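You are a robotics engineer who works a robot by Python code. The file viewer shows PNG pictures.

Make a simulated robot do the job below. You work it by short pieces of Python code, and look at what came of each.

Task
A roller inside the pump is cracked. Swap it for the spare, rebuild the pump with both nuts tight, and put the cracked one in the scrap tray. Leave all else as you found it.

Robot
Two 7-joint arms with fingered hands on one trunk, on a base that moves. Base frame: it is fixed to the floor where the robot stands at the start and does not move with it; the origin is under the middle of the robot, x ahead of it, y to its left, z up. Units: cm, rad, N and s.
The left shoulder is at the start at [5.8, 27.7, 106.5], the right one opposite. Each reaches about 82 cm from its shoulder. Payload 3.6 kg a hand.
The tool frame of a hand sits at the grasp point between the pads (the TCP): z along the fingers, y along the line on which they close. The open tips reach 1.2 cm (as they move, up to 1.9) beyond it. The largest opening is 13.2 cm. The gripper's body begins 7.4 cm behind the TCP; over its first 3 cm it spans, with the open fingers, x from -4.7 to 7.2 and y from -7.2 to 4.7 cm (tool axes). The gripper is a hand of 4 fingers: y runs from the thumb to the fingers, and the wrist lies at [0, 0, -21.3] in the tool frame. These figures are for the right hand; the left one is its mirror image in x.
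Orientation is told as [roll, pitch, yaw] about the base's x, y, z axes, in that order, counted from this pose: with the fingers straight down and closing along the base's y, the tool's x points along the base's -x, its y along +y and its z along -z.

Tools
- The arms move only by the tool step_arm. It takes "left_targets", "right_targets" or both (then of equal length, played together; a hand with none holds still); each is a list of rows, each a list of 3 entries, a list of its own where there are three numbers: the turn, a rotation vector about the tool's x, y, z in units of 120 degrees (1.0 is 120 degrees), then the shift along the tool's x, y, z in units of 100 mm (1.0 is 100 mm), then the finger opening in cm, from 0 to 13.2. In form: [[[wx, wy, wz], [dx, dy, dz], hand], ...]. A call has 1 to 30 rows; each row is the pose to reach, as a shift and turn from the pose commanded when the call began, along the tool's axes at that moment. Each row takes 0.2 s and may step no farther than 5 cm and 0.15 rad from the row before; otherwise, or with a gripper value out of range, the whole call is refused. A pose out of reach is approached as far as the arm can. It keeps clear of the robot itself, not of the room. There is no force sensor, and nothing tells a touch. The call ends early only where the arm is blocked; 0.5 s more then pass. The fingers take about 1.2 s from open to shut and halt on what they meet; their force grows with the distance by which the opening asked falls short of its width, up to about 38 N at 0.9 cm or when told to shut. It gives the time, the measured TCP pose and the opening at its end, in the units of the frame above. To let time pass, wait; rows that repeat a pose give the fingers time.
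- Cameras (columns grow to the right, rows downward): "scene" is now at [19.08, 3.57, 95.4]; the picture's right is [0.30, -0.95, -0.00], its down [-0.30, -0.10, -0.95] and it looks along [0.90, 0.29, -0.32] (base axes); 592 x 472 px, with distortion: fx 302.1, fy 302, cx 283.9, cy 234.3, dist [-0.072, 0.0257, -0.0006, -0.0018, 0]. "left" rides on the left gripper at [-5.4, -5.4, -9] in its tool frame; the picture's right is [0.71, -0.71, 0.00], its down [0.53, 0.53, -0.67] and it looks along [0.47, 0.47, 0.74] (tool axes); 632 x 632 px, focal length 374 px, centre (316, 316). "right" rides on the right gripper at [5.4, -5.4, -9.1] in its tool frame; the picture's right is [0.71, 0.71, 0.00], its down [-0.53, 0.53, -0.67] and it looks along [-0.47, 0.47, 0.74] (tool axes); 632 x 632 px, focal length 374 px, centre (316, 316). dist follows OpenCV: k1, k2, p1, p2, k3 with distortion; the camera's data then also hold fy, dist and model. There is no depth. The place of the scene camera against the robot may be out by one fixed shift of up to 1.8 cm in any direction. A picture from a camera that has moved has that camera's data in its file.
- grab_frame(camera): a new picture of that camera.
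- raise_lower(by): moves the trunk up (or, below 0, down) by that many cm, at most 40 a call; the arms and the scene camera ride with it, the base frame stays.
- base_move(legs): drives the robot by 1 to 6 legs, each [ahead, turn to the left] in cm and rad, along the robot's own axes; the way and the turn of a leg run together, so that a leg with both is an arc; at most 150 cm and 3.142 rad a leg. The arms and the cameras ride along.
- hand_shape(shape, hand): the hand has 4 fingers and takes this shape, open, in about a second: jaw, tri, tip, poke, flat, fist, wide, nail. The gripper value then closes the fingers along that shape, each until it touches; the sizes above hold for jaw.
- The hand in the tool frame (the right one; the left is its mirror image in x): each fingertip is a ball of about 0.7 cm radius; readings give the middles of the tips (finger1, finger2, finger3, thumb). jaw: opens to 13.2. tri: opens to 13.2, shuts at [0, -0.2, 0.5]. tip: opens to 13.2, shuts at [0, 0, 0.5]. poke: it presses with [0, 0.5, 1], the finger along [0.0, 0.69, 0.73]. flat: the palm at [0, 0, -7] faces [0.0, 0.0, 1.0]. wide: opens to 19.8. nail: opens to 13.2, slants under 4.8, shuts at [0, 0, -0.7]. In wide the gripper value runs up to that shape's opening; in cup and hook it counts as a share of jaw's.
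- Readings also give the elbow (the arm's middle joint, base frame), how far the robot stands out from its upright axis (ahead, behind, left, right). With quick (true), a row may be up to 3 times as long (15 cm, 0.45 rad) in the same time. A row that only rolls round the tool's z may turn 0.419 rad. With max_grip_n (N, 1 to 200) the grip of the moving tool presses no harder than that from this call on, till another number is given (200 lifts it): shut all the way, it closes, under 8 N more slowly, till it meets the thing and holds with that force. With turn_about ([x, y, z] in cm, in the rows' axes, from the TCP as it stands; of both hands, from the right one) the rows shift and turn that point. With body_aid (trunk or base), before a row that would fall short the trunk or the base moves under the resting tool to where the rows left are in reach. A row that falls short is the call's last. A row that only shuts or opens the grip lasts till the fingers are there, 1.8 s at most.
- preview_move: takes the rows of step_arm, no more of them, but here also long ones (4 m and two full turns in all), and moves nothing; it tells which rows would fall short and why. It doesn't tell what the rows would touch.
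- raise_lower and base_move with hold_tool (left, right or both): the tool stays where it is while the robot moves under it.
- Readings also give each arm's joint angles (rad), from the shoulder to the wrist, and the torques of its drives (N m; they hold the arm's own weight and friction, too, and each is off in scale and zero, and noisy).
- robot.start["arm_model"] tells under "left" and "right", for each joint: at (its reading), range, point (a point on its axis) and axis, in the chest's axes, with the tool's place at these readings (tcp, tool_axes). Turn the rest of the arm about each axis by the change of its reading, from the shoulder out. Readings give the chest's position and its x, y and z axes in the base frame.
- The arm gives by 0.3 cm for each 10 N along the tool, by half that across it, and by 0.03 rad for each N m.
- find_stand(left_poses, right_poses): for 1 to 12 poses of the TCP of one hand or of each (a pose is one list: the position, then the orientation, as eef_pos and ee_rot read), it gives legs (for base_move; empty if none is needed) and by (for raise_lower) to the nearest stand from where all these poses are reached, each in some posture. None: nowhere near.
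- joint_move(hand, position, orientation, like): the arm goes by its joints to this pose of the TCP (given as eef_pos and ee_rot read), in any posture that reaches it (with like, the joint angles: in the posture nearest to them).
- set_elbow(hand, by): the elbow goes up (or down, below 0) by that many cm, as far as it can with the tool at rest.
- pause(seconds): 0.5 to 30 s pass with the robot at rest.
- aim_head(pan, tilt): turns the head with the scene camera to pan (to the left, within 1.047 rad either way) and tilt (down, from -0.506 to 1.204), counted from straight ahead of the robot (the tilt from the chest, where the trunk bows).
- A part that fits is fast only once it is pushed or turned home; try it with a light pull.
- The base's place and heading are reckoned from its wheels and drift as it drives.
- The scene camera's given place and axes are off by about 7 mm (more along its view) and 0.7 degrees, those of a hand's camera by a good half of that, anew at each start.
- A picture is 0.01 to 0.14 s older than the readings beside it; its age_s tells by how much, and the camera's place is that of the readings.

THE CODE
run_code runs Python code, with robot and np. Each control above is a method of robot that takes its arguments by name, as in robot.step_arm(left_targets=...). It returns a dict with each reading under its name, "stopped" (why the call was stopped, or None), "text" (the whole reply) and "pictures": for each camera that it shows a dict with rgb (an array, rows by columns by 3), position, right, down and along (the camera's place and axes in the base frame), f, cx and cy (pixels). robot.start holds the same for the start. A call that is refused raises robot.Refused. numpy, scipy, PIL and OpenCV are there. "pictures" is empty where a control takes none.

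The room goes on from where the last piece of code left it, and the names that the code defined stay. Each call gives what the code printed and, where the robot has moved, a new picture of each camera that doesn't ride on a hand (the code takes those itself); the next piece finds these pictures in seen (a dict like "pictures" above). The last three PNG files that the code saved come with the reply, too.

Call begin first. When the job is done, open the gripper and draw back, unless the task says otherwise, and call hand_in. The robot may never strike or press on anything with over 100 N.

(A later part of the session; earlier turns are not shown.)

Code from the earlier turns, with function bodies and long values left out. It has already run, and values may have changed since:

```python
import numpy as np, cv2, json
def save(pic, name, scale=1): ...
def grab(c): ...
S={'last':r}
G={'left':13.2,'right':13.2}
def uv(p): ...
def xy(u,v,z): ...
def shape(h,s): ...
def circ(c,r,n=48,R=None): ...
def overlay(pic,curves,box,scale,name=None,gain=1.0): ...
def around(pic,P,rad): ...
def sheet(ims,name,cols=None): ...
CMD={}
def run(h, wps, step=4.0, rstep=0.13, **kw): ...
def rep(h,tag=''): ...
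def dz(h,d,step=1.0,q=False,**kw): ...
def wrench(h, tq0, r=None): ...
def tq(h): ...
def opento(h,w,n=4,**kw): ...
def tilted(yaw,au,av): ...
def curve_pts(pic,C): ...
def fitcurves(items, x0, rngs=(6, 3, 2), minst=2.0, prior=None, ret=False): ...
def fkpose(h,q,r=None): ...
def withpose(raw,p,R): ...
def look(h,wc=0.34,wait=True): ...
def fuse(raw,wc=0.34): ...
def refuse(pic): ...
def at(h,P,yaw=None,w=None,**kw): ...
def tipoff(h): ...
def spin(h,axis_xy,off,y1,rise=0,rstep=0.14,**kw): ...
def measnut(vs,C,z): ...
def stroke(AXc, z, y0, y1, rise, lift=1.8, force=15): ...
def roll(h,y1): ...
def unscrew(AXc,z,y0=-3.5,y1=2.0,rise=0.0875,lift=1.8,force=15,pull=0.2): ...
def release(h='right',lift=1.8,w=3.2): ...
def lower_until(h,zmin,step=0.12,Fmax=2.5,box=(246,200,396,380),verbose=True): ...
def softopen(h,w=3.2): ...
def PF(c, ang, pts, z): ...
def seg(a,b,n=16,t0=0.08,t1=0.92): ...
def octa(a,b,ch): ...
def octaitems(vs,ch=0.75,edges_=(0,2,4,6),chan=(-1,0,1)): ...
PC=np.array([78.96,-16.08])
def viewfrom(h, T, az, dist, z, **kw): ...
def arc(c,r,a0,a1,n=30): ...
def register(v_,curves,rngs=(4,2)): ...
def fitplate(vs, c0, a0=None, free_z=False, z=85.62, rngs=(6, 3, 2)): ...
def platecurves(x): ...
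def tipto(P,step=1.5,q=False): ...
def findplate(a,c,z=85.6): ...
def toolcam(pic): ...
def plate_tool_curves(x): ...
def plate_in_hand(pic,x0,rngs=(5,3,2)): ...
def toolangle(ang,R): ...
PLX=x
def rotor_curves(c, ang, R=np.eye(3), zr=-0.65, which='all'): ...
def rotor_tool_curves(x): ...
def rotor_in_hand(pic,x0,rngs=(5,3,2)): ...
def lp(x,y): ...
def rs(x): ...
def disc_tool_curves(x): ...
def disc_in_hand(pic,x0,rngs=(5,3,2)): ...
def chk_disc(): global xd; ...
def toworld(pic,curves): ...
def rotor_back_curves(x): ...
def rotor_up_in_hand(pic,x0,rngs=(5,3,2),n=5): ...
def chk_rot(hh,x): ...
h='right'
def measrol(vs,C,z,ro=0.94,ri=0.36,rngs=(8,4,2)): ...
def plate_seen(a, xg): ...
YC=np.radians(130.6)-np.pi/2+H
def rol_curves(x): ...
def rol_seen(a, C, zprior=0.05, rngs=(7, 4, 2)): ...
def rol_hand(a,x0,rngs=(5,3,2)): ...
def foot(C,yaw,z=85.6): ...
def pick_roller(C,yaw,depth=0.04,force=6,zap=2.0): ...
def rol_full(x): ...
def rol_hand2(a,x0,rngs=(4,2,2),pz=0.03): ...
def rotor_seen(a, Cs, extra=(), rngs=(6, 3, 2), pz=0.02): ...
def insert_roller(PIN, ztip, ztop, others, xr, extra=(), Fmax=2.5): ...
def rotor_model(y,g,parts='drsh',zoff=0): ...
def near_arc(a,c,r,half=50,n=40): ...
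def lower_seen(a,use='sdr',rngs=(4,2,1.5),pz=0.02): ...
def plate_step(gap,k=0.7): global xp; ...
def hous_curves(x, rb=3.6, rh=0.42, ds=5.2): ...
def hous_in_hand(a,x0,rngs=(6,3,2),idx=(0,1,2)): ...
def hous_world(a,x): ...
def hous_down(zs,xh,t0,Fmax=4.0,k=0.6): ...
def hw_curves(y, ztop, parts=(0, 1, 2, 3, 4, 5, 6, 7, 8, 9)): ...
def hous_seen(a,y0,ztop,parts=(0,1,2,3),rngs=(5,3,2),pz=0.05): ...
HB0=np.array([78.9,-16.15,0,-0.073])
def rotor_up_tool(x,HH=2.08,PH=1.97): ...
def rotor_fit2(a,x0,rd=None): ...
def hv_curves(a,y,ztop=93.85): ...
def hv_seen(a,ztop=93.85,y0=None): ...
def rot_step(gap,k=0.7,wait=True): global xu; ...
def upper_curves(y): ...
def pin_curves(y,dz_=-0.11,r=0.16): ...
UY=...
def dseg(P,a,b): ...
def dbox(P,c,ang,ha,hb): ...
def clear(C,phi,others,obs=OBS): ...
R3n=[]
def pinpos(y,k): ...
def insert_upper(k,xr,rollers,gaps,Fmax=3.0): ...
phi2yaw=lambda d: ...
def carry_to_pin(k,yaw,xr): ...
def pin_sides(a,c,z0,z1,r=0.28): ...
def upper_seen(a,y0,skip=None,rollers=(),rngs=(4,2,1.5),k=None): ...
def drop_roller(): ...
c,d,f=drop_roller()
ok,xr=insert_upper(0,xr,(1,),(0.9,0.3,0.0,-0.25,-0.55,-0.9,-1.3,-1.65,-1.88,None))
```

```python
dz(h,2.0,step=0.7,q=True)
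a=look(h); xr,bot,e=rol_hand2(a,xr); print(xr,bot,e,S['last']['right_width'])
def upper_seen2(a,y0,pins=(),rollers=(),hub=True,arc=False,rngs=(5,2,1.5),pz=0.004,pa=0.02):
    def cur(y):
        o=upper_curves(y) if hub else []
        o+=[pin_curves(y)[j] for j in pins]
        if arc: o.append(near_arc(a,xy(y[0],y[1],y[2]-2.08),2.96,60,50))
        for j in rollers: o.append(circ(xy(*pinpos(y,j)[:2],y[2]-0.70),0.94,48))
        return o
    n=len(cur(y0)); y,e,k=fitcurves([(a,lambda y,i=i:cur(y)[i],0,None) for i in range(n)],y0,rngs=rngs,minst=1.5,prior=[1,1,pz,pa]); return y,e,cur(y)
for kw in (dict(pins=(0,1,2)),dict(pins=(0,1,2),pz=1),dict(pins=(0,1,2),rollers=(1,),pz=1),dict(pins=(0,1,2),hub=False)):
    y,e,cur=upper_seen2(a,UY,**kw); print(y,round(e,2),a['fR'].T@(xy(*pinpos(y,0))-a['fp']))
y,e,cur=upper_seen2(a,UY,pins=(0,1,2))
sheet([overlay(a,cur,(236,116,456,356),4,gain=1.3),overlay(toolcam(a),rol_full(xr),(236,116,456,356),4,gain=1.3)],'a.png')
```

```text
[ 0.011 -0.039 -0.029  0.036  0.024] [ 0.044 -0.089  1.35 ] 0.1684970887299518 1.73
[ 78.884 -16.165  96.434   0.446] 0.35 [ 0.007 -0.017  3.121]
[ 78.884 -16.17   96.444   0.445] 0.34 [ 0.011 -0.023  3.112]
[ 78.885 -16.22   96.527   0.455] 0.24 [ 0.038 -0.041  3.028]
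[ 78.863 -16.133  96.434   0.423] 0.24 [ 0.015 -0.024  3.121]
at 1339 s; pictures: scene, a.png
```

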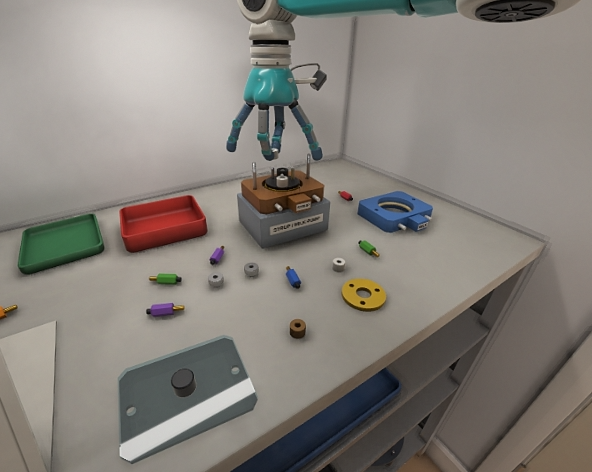

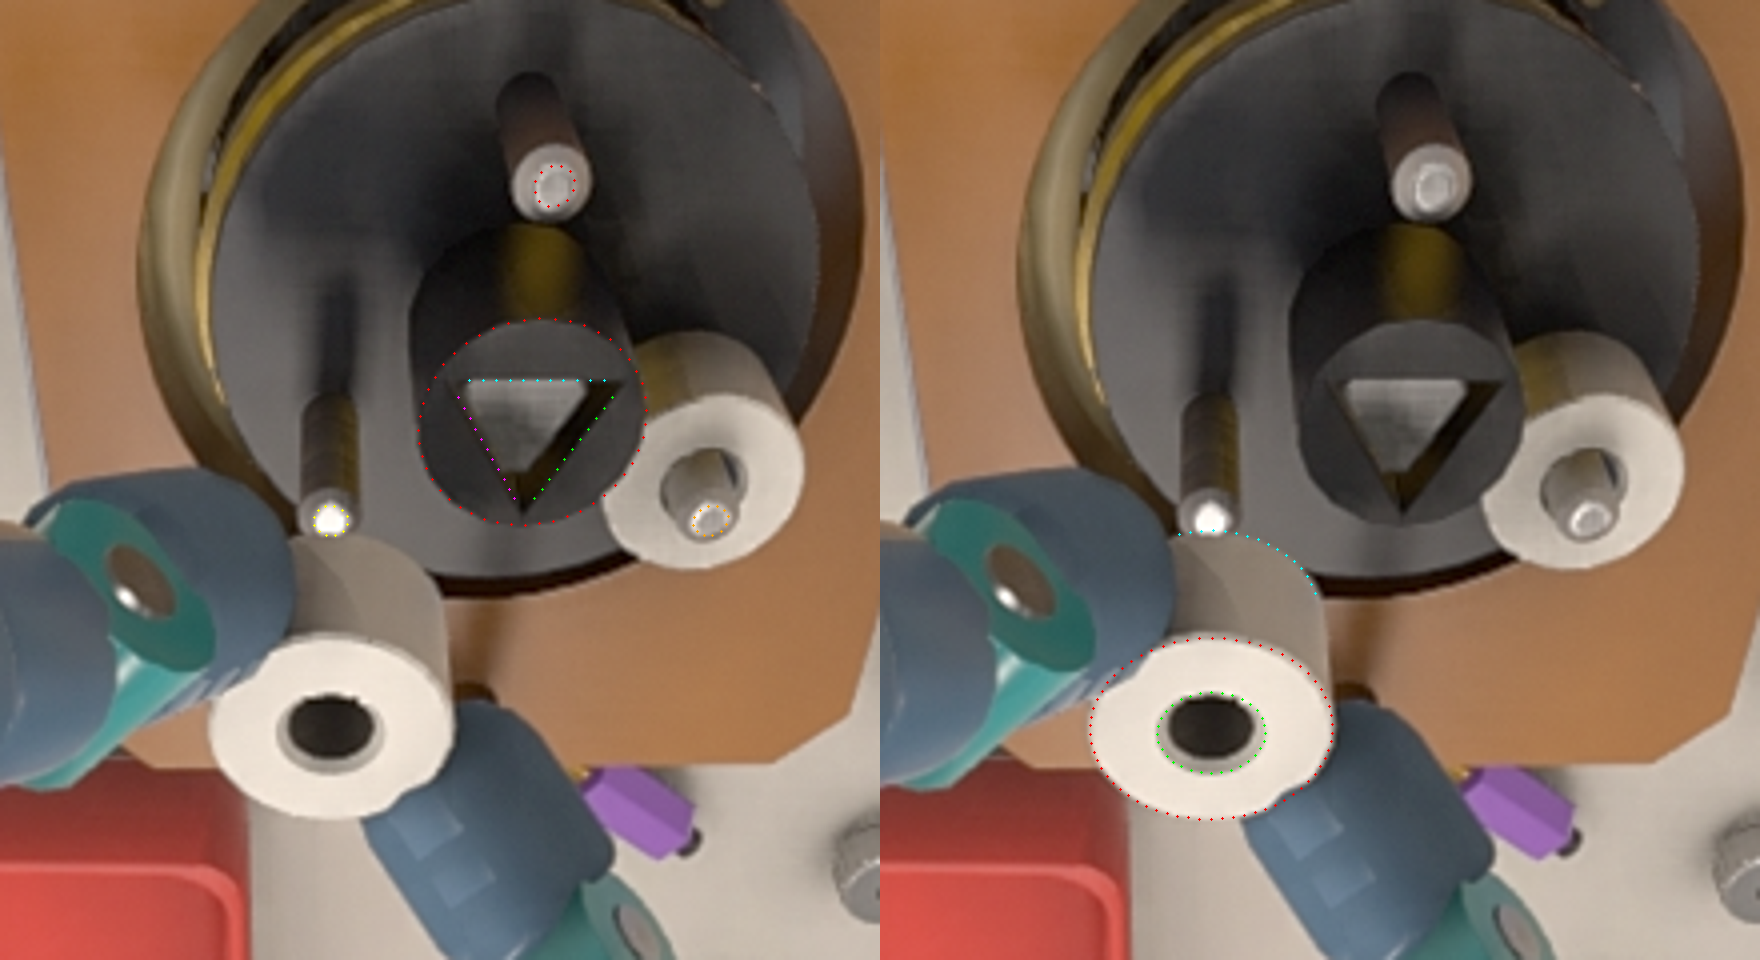

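```python
def insert_upper(k,xr,gaps,Fmax=3.2,**kw):
    t0=tq(h); ims=[]; out=xy(np.cos(UY[3]+k*2*np.pi/3),np.sin(UY[3]+k*2*np.pi/3),0)
    for gap in gaps:
        a=look(h,wait=gap is None or gap>-0.3); xr0=xr; xr,bot,e=rol_hand2(a,xr,pz=0.01); y,e2,cur=upper_seen2(a,UY,**kw); F=wrench(h,t0)
        pin=a['fR'].T@(xy(*pinpos(y,k))-a['fp']); d=pin-bot; o=a['fR'].T@out
        print('gap',round(d[2],2),'off',np.round(d[:2],2),'outward by',round(-d@o,2),'rol',np.round(xr,2),'F',np.round(F,1),'w',S['last']['right_width'],'rotor',np.round(y,2),round(e2,2))
        ims.append(overlay(a,cur,(216,156,436,376),2.1,gain=1.3))
        if F[2]>Fmax or abs(xr[3])>0.12 or abs(xr[4])>0.12: print('stop'); sheet(ims[-8:],'a.png',4); return False,xr
        if gap is None: break
        if gap>-0.3: d=d+o*0.045
        kk=0.6 if gap>-0.3 else 0.25
        run(h,[(CMD[h][0]+CMD[h][1]@np.array([d[0]*kk,d[1]*kk,d[2]-gap]),None,None)],step=0.6)
    sheet(ims[-8:],'a.png',4); return True,xr
ok,xr=insert_upper(0,np.array([-0.01,-0.02,0.01,0.02,0.02]),(0.8,0.35,0.2,0.0,-0.25,-0.55,-0.9,-1.3,-1.65,-1.88,None),pins=(1,2))
```

```text
gap 1.72 off [-0.   -0.01] outward by -0.01 rol [-0.01 -0.02  0.01  0.03  0.02] F [ 0.1 -0.2 -0.4] w 1.73 rotor [ 78.88 -16.16  96.43   0.42] 0.26
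gap 0.75 off [0.06 0.03] outward by 0.07 rol [-0.01 -0.02  0.01  0.04  0.02] F [0.1 0.1 0.6] w 1.73 rotor [ 78.86 -16.14  96.43   0.42] 0.24
gap 0.37 off [0.01 0.02] outward by 0.01 rol [-0.01 -0.02  0.01  0.02  0.03] F [ 0.3  0.3 -0.7] w 1.73 rotor [ 78.8  -16.13  96.43   0.42] 0.24
gap 0.15 off [ 0.05 -0.01] outward by 0.04 rol [-0.01 -0.02  0.01  0.02  0.03] F [ 0.1  0.2 -0. ] w 1.73 rotor [ 78.83 -16.14  96.43   0.42] 0.26
gap 0.06 off [ 0.08 -0.04] outward by 0.07 rol [-0.   -0.02  0.    0.02  0.02] F [0.1 0.3 0.2] w 1.73 rotor [ 78.82 -16.17  96.43   0.42] 0.28
gap -0.27 off [0.03 0.04] outward by 0.04 rol [-0.   -0.02  0.    0.03  0.02] F [-0.4  0.5  0.3] w 1.73 rotor [ 78.82 -16.21  96.43   0.44] 0.25
gap -0.57 off [ 0.09 -0.04] outward by 0.07 rol [ 0.   -0.03  0.    0.03  0.02] F [-0.3  0.   0. ] w 1.73 rotor [ 78.9  -16.16  96.43   0.38] 0.35
gap -0.82 off [-0.03  0.09] outward by -0.0 rol [ 0.   -0.03  0.    0.03  0.01] F [-0.  -0.1  0.9] w 1.73 rotor [ 78.89 -16.12  96.43   0.42] 0.38
gap -1.37 off [ 0.04 -0.04] outward by 0.03 rol [ 0.   -0.04  0.    0.01  0.02] F [0.1 0.3 0.5] w 1.73 rotor [ 78.94 -16.18  96.43   0.41] 0.34
gap -1.62 off [-0.   -0.05] outward by -0.01 rol [-0.01 -0.13  0.   -0.04  0.02] F [0.  0.4 0. ] w 1.76 rotor [ 78.99 -16.21  96.43   0.42] 0.34
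gap -1.82 off [-0.03 -0.05] outward by -0.04 rol [-0.01 -0.08  0.   -0.02  0.03] F [-0.1  0.1 -0.4] w 1.73 rotor [ 78.88 -16.17  96.43   0.42] 0.37
at 1348 s; pictures: scene, a.png
```

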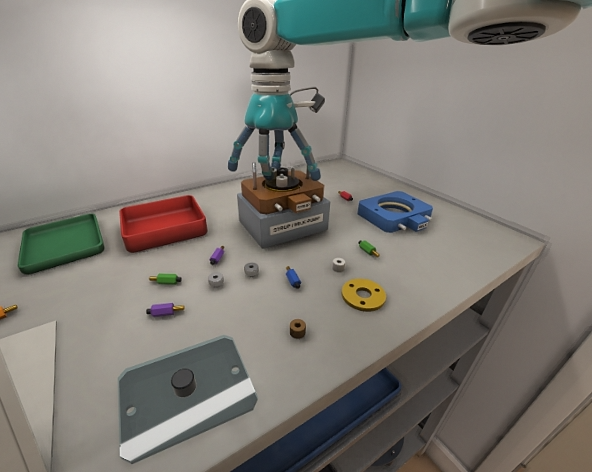

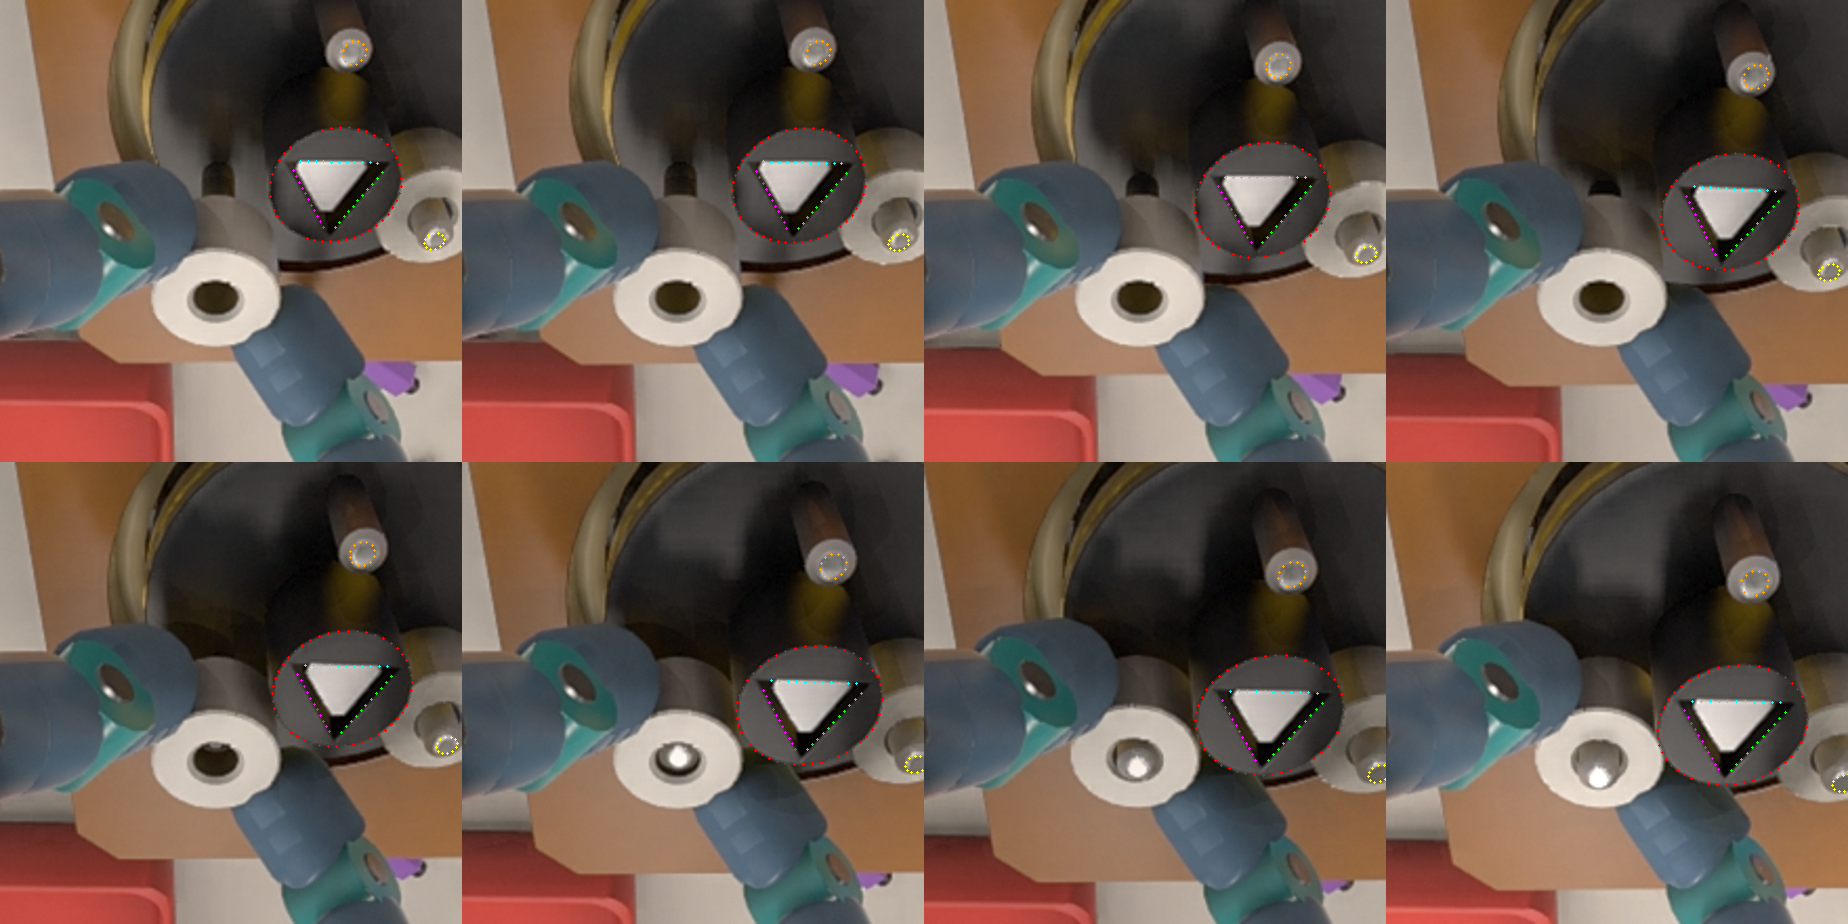

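```python
dz(h,-0.06,q=True)
c,d,f=drop_roller()
sheet([overlay(v_,[circ(xy(*pinpos(UY,j)[:2],95.73),0.94) for j in (0,1)],around(v_,xy(*PC,95),110),2.9,gain=1.3) for v_ in (c,d,f)],'b.png')
at(h,[R3n[0][0],R3n[0][1],101.5],phi2yaw(126),q=True,step=3)
at(h,[R3n[0][0],R3n[0][1],94],phi2yaw(126),q=True,step=3)
xr=pick_roller(R3n[0],phi2yaw(126))
```

```text
seen [-0.078  0.057  1.972] 0.14
seen [-0.054 -0.007  0.831] 0.18
seen [ 0.028 -0.123 -0.072] 0.27 [-0.3 -0.2 -0.2]
held [ 0.052 -0.084 -0.099 -0.011 -0.005] 0.14 2.26 [[7.91, 0.08, 0.17], [-0.02, 1.31, 0.26], [-8.55, 0.02, 0.06], [0.04, -1.55, 0.37]]
up [ 0.016  0.003 -0.017 -0.004  0.   ] 0.19 2.22
at 1365 s; pictures: scene, b.png, a.png
```

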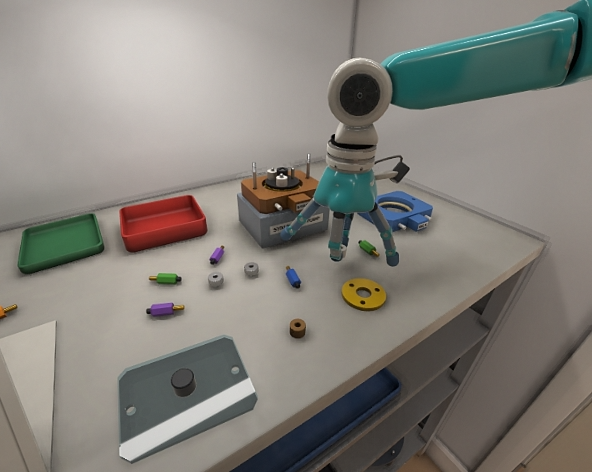

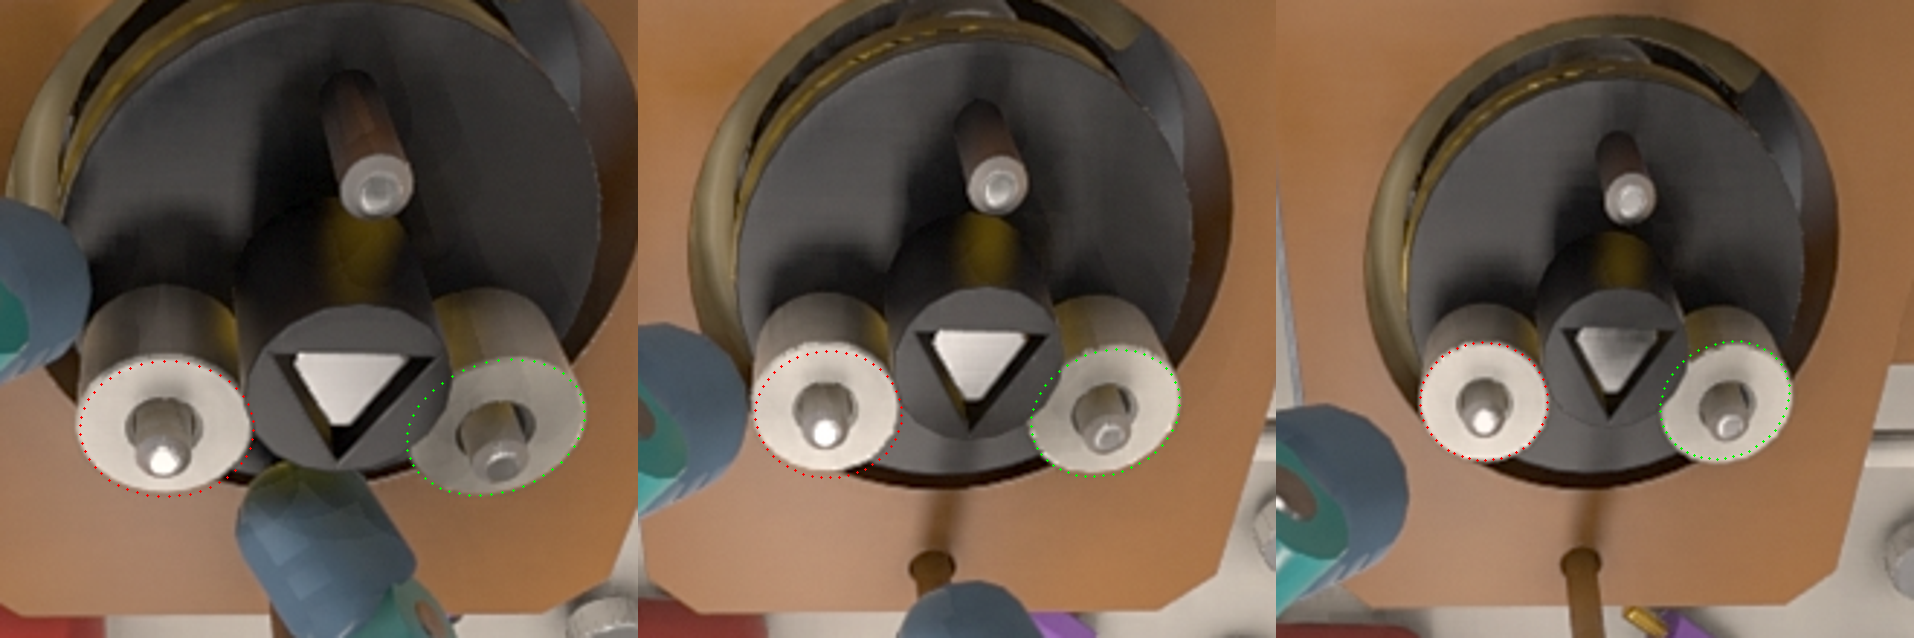

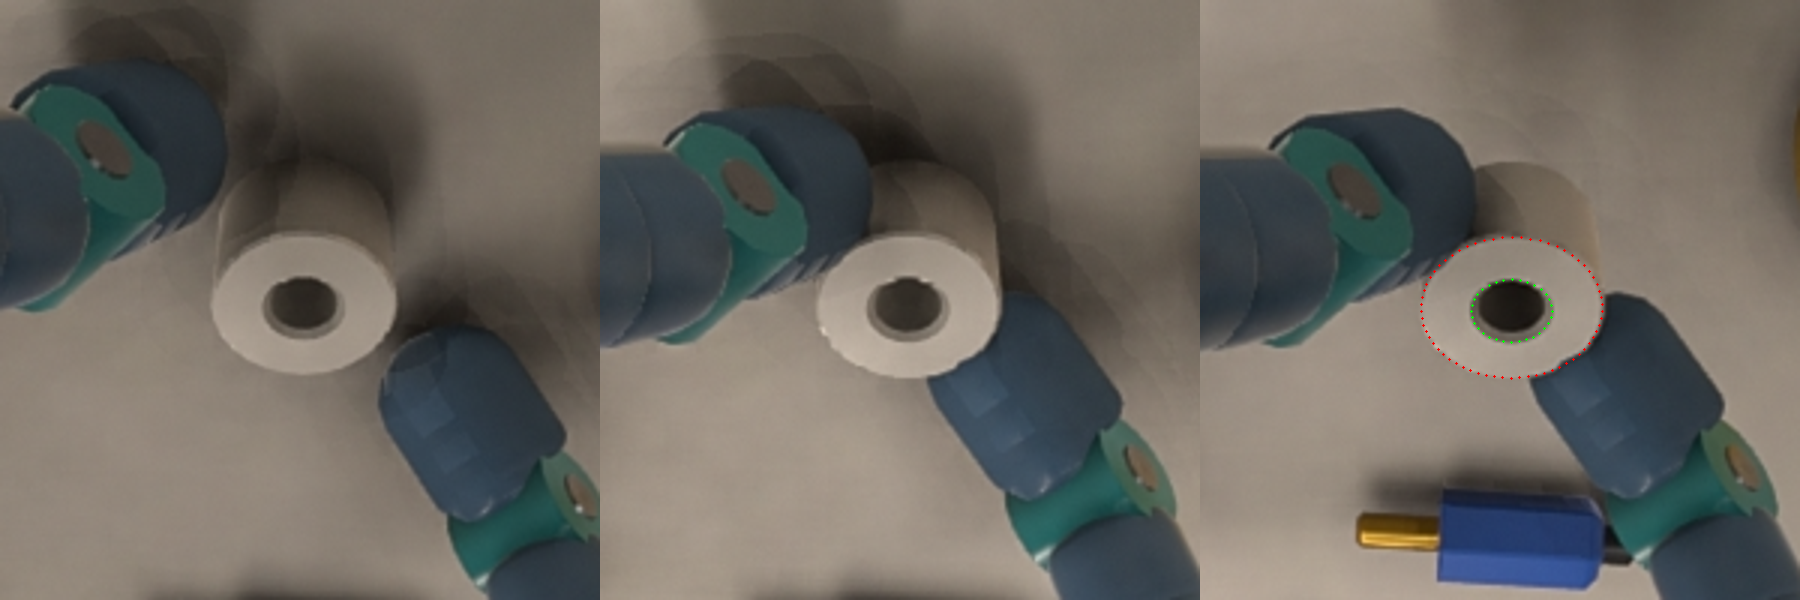

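```python
xr=carry_to_pin(2,phi2yaw(11.0),np.array([0.03,-0.04,-0.06,0,0]))
ok,xr=insert_upper(2,xr,(0.8,0.35,0.2,0.0,-0.25,-0.55,-0.9,-1.3,-1.65,-1.88,None),pins=(0,1))
```

```text
carry [ 0.034 -0.028 -0.065 -0.004  0.008] 0.17 2.22
gap 2.09 off [-0.07 -0.02] outward by -0.07 rol [ 0.08 -0.03 -0.07 -0.01 -0.02] F [0.2 0.  0.1] w 2.22 rotor [ 78.9  -16.13  96.43   0.44] 0.27
gap 0.87 off [0.01 0.  ] outward by 0.01 rol [ 0.08 -0.02 -0.07  0.02 -0.03] F [ 0.3  0.5 -0.1] w 2.1 rotor [ 78.89 -16.15  96.43   0.43] 0.23
gap 0.4 off [ 0.   -0.01] outward by 0.0 rol [ 0.1   0.   -0.07  0.05 -0.02] F [0.3 0.3 0.4] w 1.95 rotor [ 78.91 -16.16  96.43   0.42] 0.32
gap 0.04 off [0.05 0.02] outward by 0.06 rol [ 0.1  -0.   -0.07  0.05 -0.02] F [ 0.1  0.  -0.1] w 1.95 rotor [ 78.85 -16.09  96.43   0.42] 0.24
gap 0.04 off [0.05 0.05] outward by 0.06 rol [ 0.1  -0.   -0.07  0.05 -0.02] F [0.1 0.1 0. ] w 1.95 rotor [ 78.84 -16.08  96.43   0.44] 0.27
gap -0.21 off [-0.01  0.03] outward by -0.01 rol [ 0.1  -0.   -0.07  0.06 -0.02] F [-0.1  0.2  1.1] w 1.95 rotor [ 78.97 -16.17  96.43   0.42] 0.32
gap -0.65 off [-0.03  0.11] outward by 0.0 rol [ 0.13 -0.17 -0.07 -0.01 -0.03] F [ 0.5  0.3 -0.1] w 1.76 rotor [ 78.92 -16.11  96.43   0.43] 0.37
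gap -0.84 off [-0.    0.03] outward by 0.01 rol [ 0.12 -0.14 -0.07  0.   -0.03] F [0.2 0.3 0.6] w 1.77 rotor [ 78.92 -16.1   96.43   0.43] 0.3
gap -1.3 off [-0.02 -0.02] outward by -0.03 rol [ 0.12 -0.15 -0.07 -0.   -0.03] F [-0.3  0.2  0.7] w 1.77 rotor [ 78.86 -16.16  96.43   0.41] 0.34
gap -1.68 off [ 0.01 -0.03] outward by -0.0 rol [ 0.07 -0.12 -0.02 -0.03  0.01] F [-0.3  0.2  1.2] w 1.77 rotor [ 78.91 -16.08  96.43   0.41] 0.32
gap -1.87 off [-0.02 -0.03] outward by -0.03 rol [ 0.07 -0.13 -0.02 -0.03  0.01] F [0.  0.1 0.2] w 1.77 rotor [ 78.92 -16.16  96.43   0.4 ] 0.33
at 1380 s; pictures: scene, a.png
```

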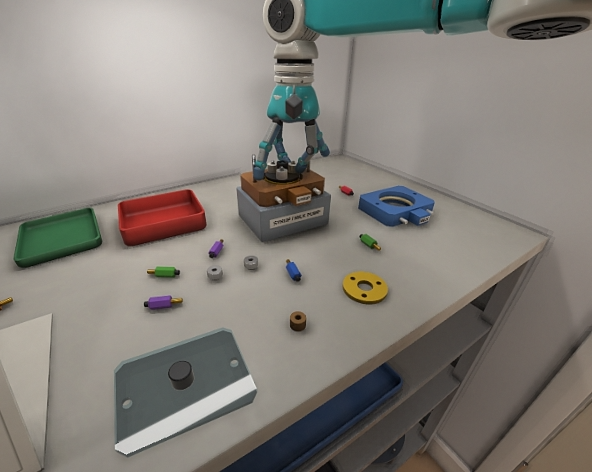

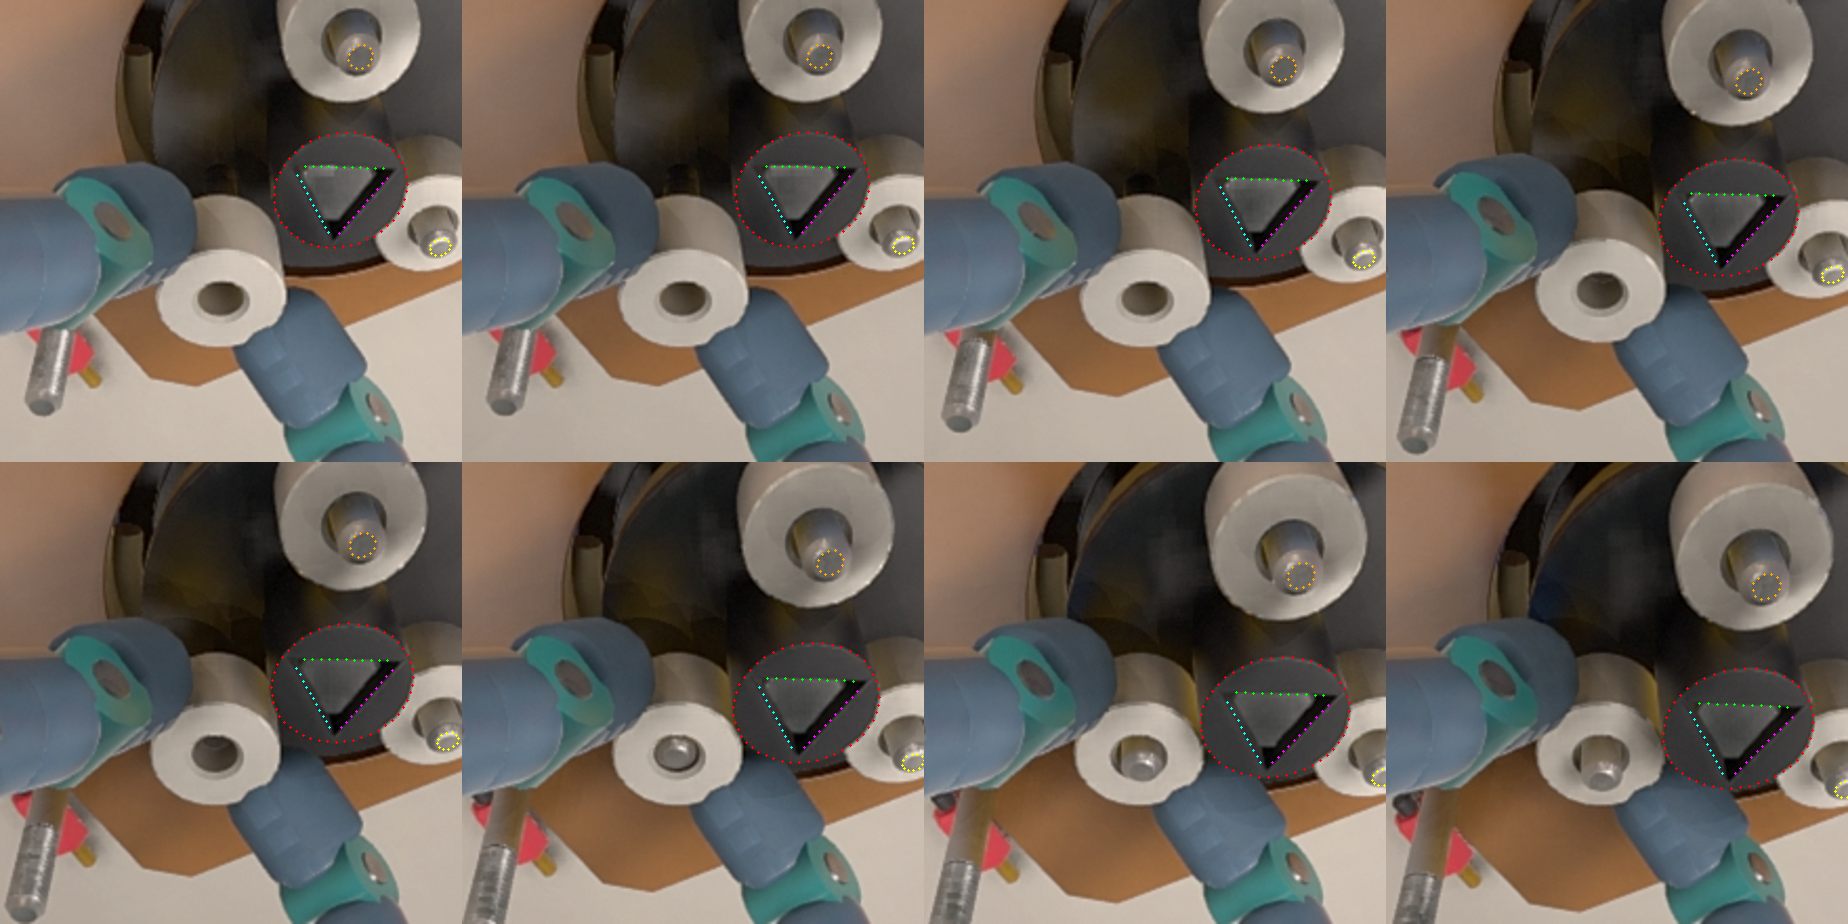

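```python
c,d,f=drop_roller()
shape(h,'jaw'); G[h]=13.2; opento(h,9.0,5)
ur=[]
for az,d_,z in ((np.pi*0.81,1.5,101.5),(np.radians(-94),1.5,101.5),(np.radians(25),1.5,101.5)):
    ur.append(viewfrom(h,PC,az,d_,z,q=True))
urr=[]
for v_ in ur:
    y,e=hous_seen(v_,HB0,93.85); q=dict(v_); q['position']=np.array(v_['position'])-xy(y[0]-HB0[0],y[1]-HB0[1],y[2]); urr.append(q); print(y,e)
UY,e,k=fitcurves([(v_,lambda y,i=i:upper_curves(y)[i],0,None) for v_ in urr for i in range(1)]+[(v_,lambda y,i=i:pin_curves(y)[i],0,None) for v_ in urr for i in range(3)],[*UY[:3],0.43],rngs=(3,2,1.5),minst=1.0); print(UY,e)
RU3=[]
for j in range(3):
    x,e,k=fitcurves([(v_,lambda x:circ(x[:3],0.94),0,None) for v_ in urr],xy(*pinpos(UY,j)[:2],95.73),rngs=(4,2)); RU3.append(uv(x)); print(uv(x),pinpos(UY,j),round(e,2))
sheet([overlay(v_,upper_curves(UY)[:1]+pin_curves(UY)+[circ(xy(*r),0.94) for r in RU3],around(v_,xy(*PC,95),105),3.0,gain=1.4) for v_ in urr],'a.png')
```

```text
width 8.95 tips [[5.18, -0.08, 0.51], [0.01, 5.15, 0.5], [-5.13, -0.05, 0.57], [-0.01, -5.22, 0.54]]
[ 78.871 -16.156   0.037  -0.079] 0.24679906990371833
[ 78.889 -16.131   0.027  -0.072] 0.17907400318825567
[ 78.902 -16.115  -0.023  -0.071] 0.3377386714791706
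[ 78.866 -16.177  96.447   0.411] 0.262355241013304
[ 80.744 -15.35   95.762] [ 80.745 -15.358  96.337] 0.25
[ 77.185 -14.968  95.769] [ 77.217 -14.96   96.337] 0.24
[ 78.6   -18.219  95.767] [ 78.637 -18.214  96.337] 0.23
at 1402 s; pictures: scene, a.png
```

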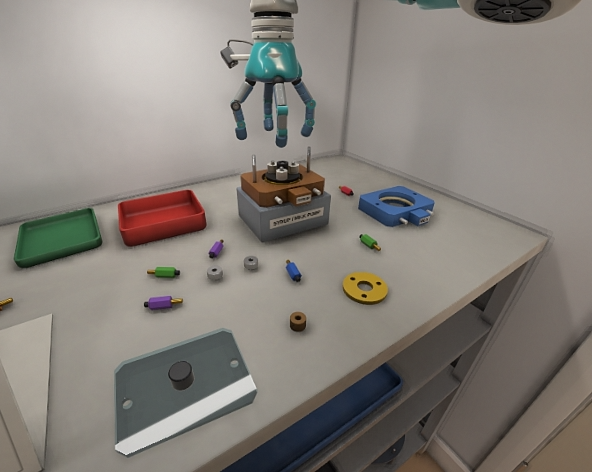

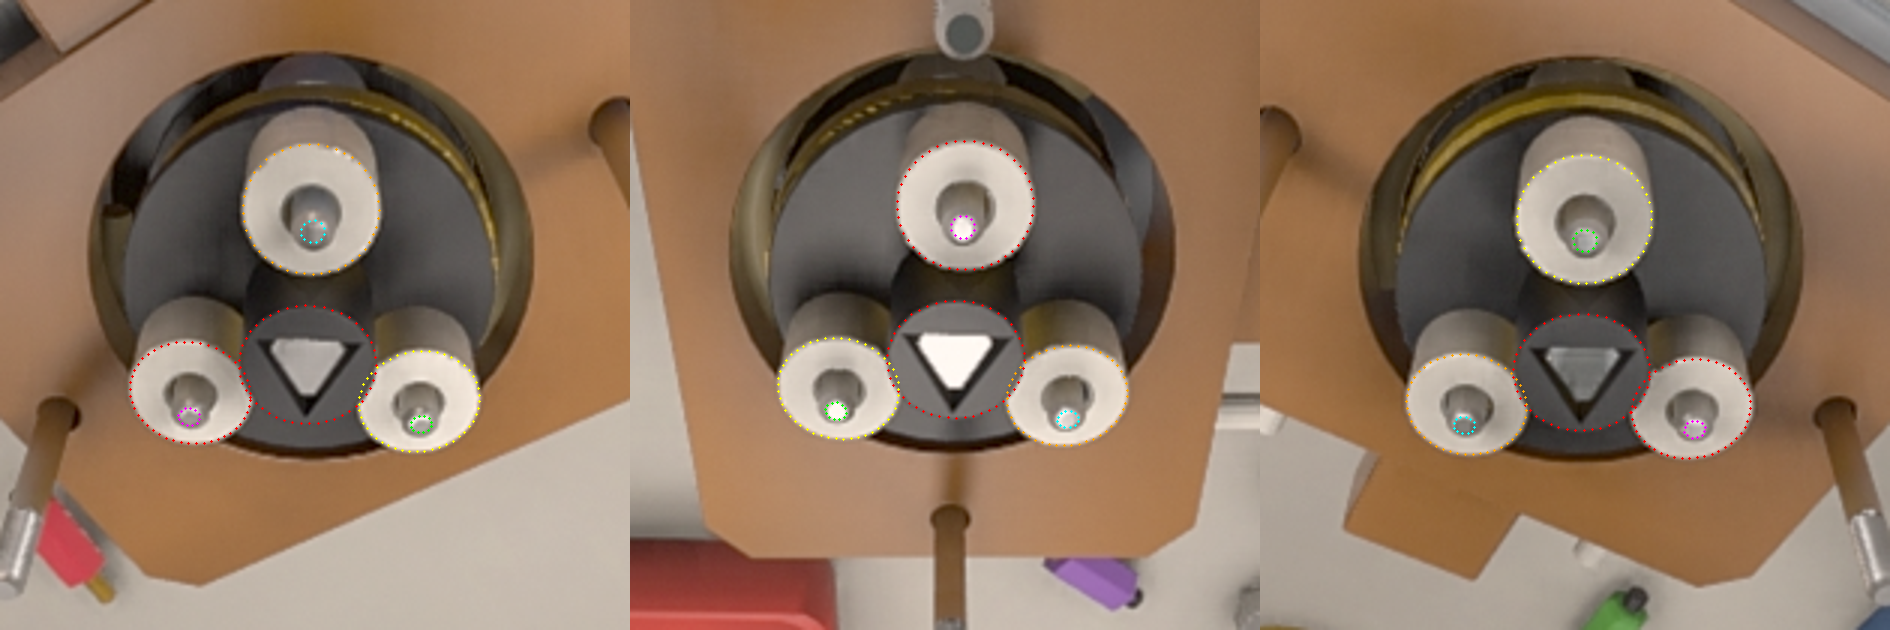

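```python
at(h,[66,-16,102],None,q=True); roll(h,0.5)
YNP=phi2yaw(np.degrees(PLX[3])+90); print(YNP)
at(h,[PLX[0],PLX[1],95],YNP,q=True)
shape(h,'nail'); opento(h,6.2,6)
at(h,[PLX[0],PLX[1],88.5],YNP,q=True,step=2.5); a=look(h)
xg,e,k=fitplate([a],PLX,PLX[3],z=85.62); print(xg,e)
(x,e),x0=plate_seen(a,xg); print(x,e)
run(h,[(CMD[h][0]+CMD[h][1]@np.array([x[0],x[1]+0.04,x[2]-1.1]),None,None)],step=1)
a=look(h); (x,e),x0=plate_seen(a,xg); print(x,e); rep(h)
sN=grab('scene')
sheet([overlay(toolcam(a),plate_tool_curves(x),(0,0,632,632),1.4),overlay(sN,[],around(sN,xy(*PLX[:3])+[0,0,4],110),4)],'a.png')
```

```text
0.5063834326156627
width 6.12 tips [[9.72, -0.01, -1.02], [-0.03, 3.73, 0.07], [-9.38, -0.05, -0.85], [-0.01, -3.77, -0.09]]
[ 56.894 -15.491  85.621   0.199] 0.19546922911162362
[ 0.075 -0.026  2.81   3.138  0.004 -0.003] 0.12054061247055736
[-0.097  0.053  1.112  3.139  0.003 -0.002] 0.13555098777614621
 right cmd [ 56.86 -15.41  86.73] err [-0.09 -0.13 -0.02] rerr [ 0.002  0.004 -0.002] w 6.12 q7 -0.763 elb [ 39. -37. 115.] tq [9.24, 8.4, 4.98, 1.59, 0.03, -0.04, 0.0]
at 1414 s; pictures: scene, a.png
```

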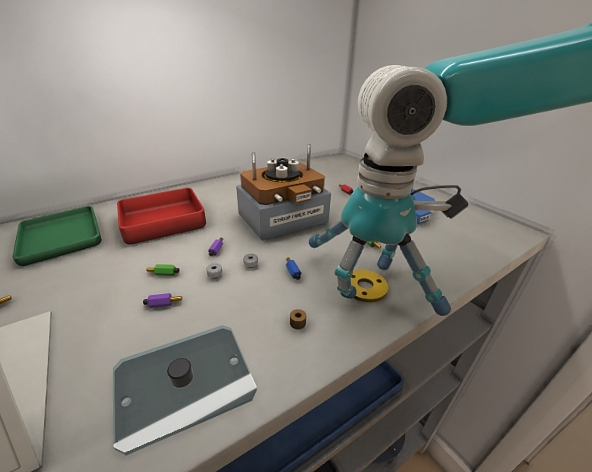

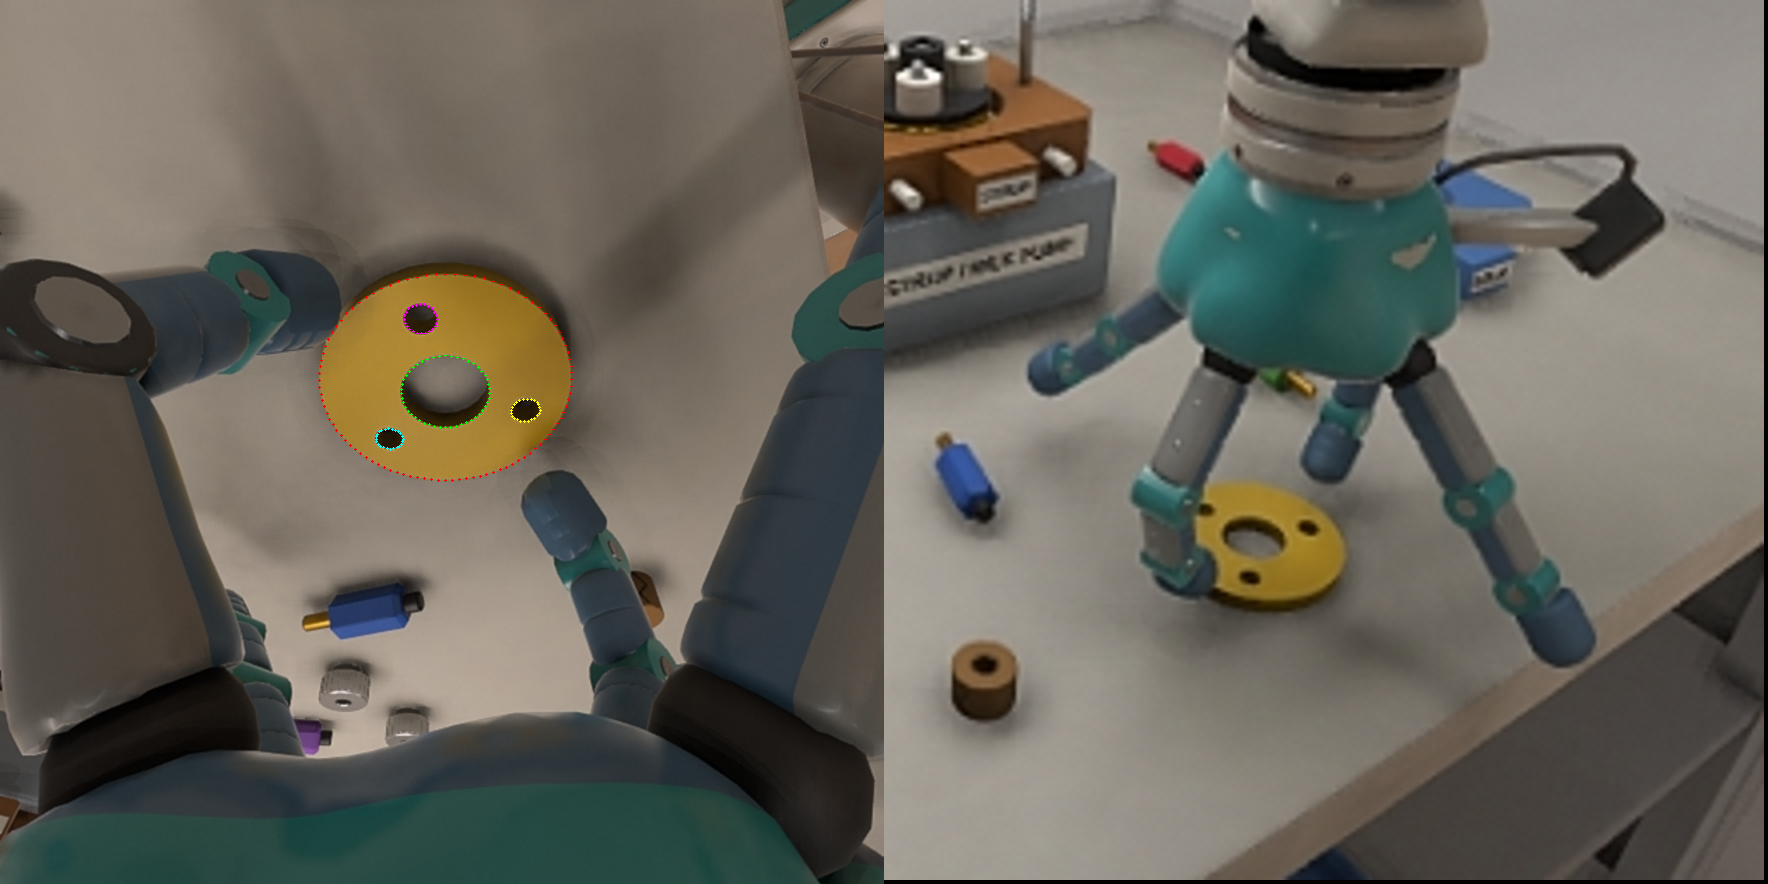

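```python
run(h,[(CMD[h][0]+CMD[h][1]@np.array([x[0]*0.8,(x[1]+0.04)*0.8,0.65]),None,None)],step=1)
t0=tq(h)
for k in range(8):
    a=look(h,wait=False); (x,e),x0=plate_seen(a,xg); F=wrench(h,t0); print(round(CMD[h][0][2],2),x[:3],np.round(F,1),S['last']['right_fingertips'][1],S['last']['right_fingertips'][3])
    if F[2]>2.0 or CMD[h][0][2]<85.4: break
    run(h,[(CMD[h][0]+CMD[h][1]@np.array([x[0]*0.5,(x[1]+0.04)*0.5,0.12]),None,None)])
save(a,'a.png',1.4)
```

```text
86.08 [-0.05  -0.053  0.501] [0. 0. 0.] [-0.03, 3.73, 0.07] [-0.01, -3.77, -0.09]
85.96 [ 0.034 -0.016  0.424] [ 0.3 -0.   0.2] [-0.03, 3.73, 0.07] [-0.01, -3.77, -0.09]
85.84 [ 0.025 -0.058  0.212] [-0.   0.1  1. ] [-0.03, 3.73, 0.07] [-0.01, -3.77, -0.09]
85.72 [ 0.086 -0.043  0.135] [ 0.5 -0.1 -0. ] [-0.03, 3.73, 0.07] [-0.01, -3.77, -0.09]
85.6 [ 0.091 -0.081  0.121] [ 0.8 -0.4  0.6] [-0.03, 3.73, 0.07] [-0.01, -3.77, -0.09]
85.48 [ 0.087 -0.087  0.111] [ 1.  -0.4  3.8] [-0.03, 3.73, 0.07] [-0.06, -3.68, 0.03]
at 1417 s; pictures: scene, a.png
```

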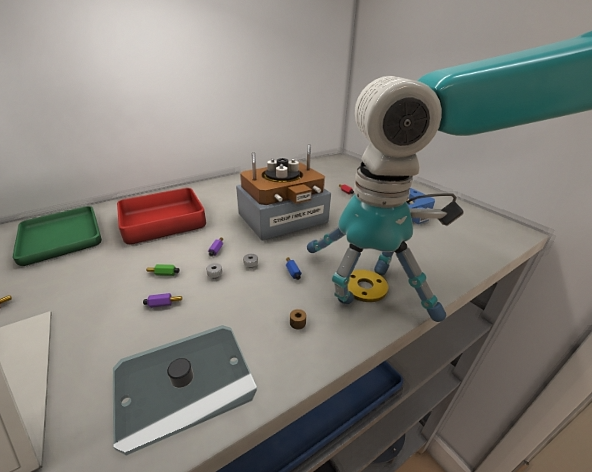

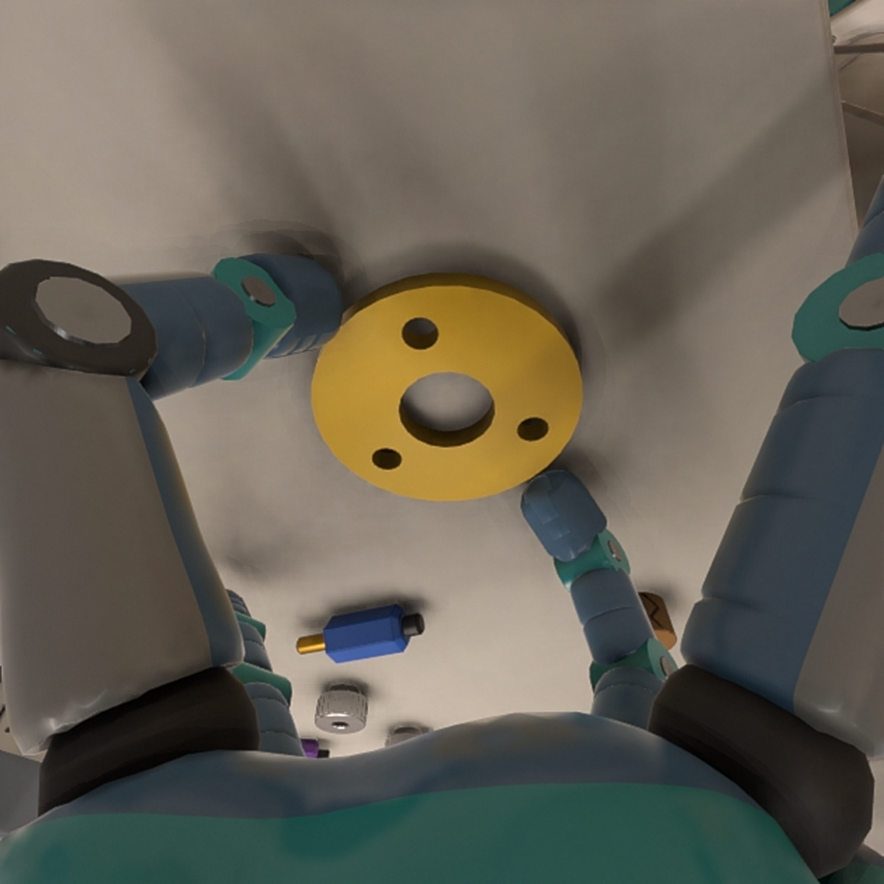

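```python
run(h,[(CMD[h][0]+CMD[h][1]@np.array([-0.06,0,-0.42]),None,None)])
for k in range(5):
    a=look(h,wait=False); (x,e),x0=plate_seen(a,xg); print(round(CMD[h][0][2],2),x[:3])
    if abs(x[0])<0.035 and abs(x[1]+0.04)<0.08: break
    run(h,[(CMD[h][0]+CMD[h][1]@np.array([x[0]*0.6,(x[1]+0.04)*0.6,0]),None,None)])
dz(h,85.5-CMD[h][0][2],step=0.2,q=True)
a=look(h,wait=False); (x,e),x0=plate_seen(a,xg); print(round(CMD[h][0][2],2),x[:3],np.round(wrench(h,t0),1))
p=CMD[h][0].copy()
run(h,[(p+[0,0,-dz_],None,w) for dz_,w in ((0.03,5.7),(0.08,5.4),(0.13,5.1),(0.18,4.0),(0.22,3.0),(0.22,3.0),(0.22,3.0))],max_grip_n=5)
b=look(h); x,e=plate_in_hand(b,x); print(x,e,S['last']['right_width'],S['last']['right_fingertips'],np.round(wrench(h,t0),1))
dz(h,0.9,step=0.45,q=True)
c=look(h); x,e=plate_in_hand(c,x,rngs=(8,4,2)); print(x,e,S['last']['right_width'],S['last']['right_fingertips'],np.round(wrench(h,t0),1))
sheet([overlay(toolcam(v_),plate_tool_curves(x) if v_ is c else [],(146,130,486,430),2.5) for v_ in (b,c)],'a.png')
```

```text
85.9 [-0.001 -0.082  0.253]
85.5 [ 0.089 -0.036  0.09 ] [0.9 0.3 4.4]
[ 0.11   0.017 -0.183  3.14   0.023  0.001] 0.1739121091333813 5.66 [[8.24, -0.03, -0.01], [-0.01, 3.35, -0.12], [-8.38, -0.01, 0.02], [-0.1, -3.41, -0.21]] [ 0.2 -0.5  3.5]
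[ 0.138  0.162 -0.054  3.131  0.102  0.031] 0.16185600428857563 5.58 [[8.02, -0.04, 0.25], [0.03, 3.31, -0.3], [-8.25, -0.02, 0.14], [-0.01, -3.29, -0.31]] [ 0.2 -0.  -0.7]
at 1422 s; pictures: scene, a.png
```

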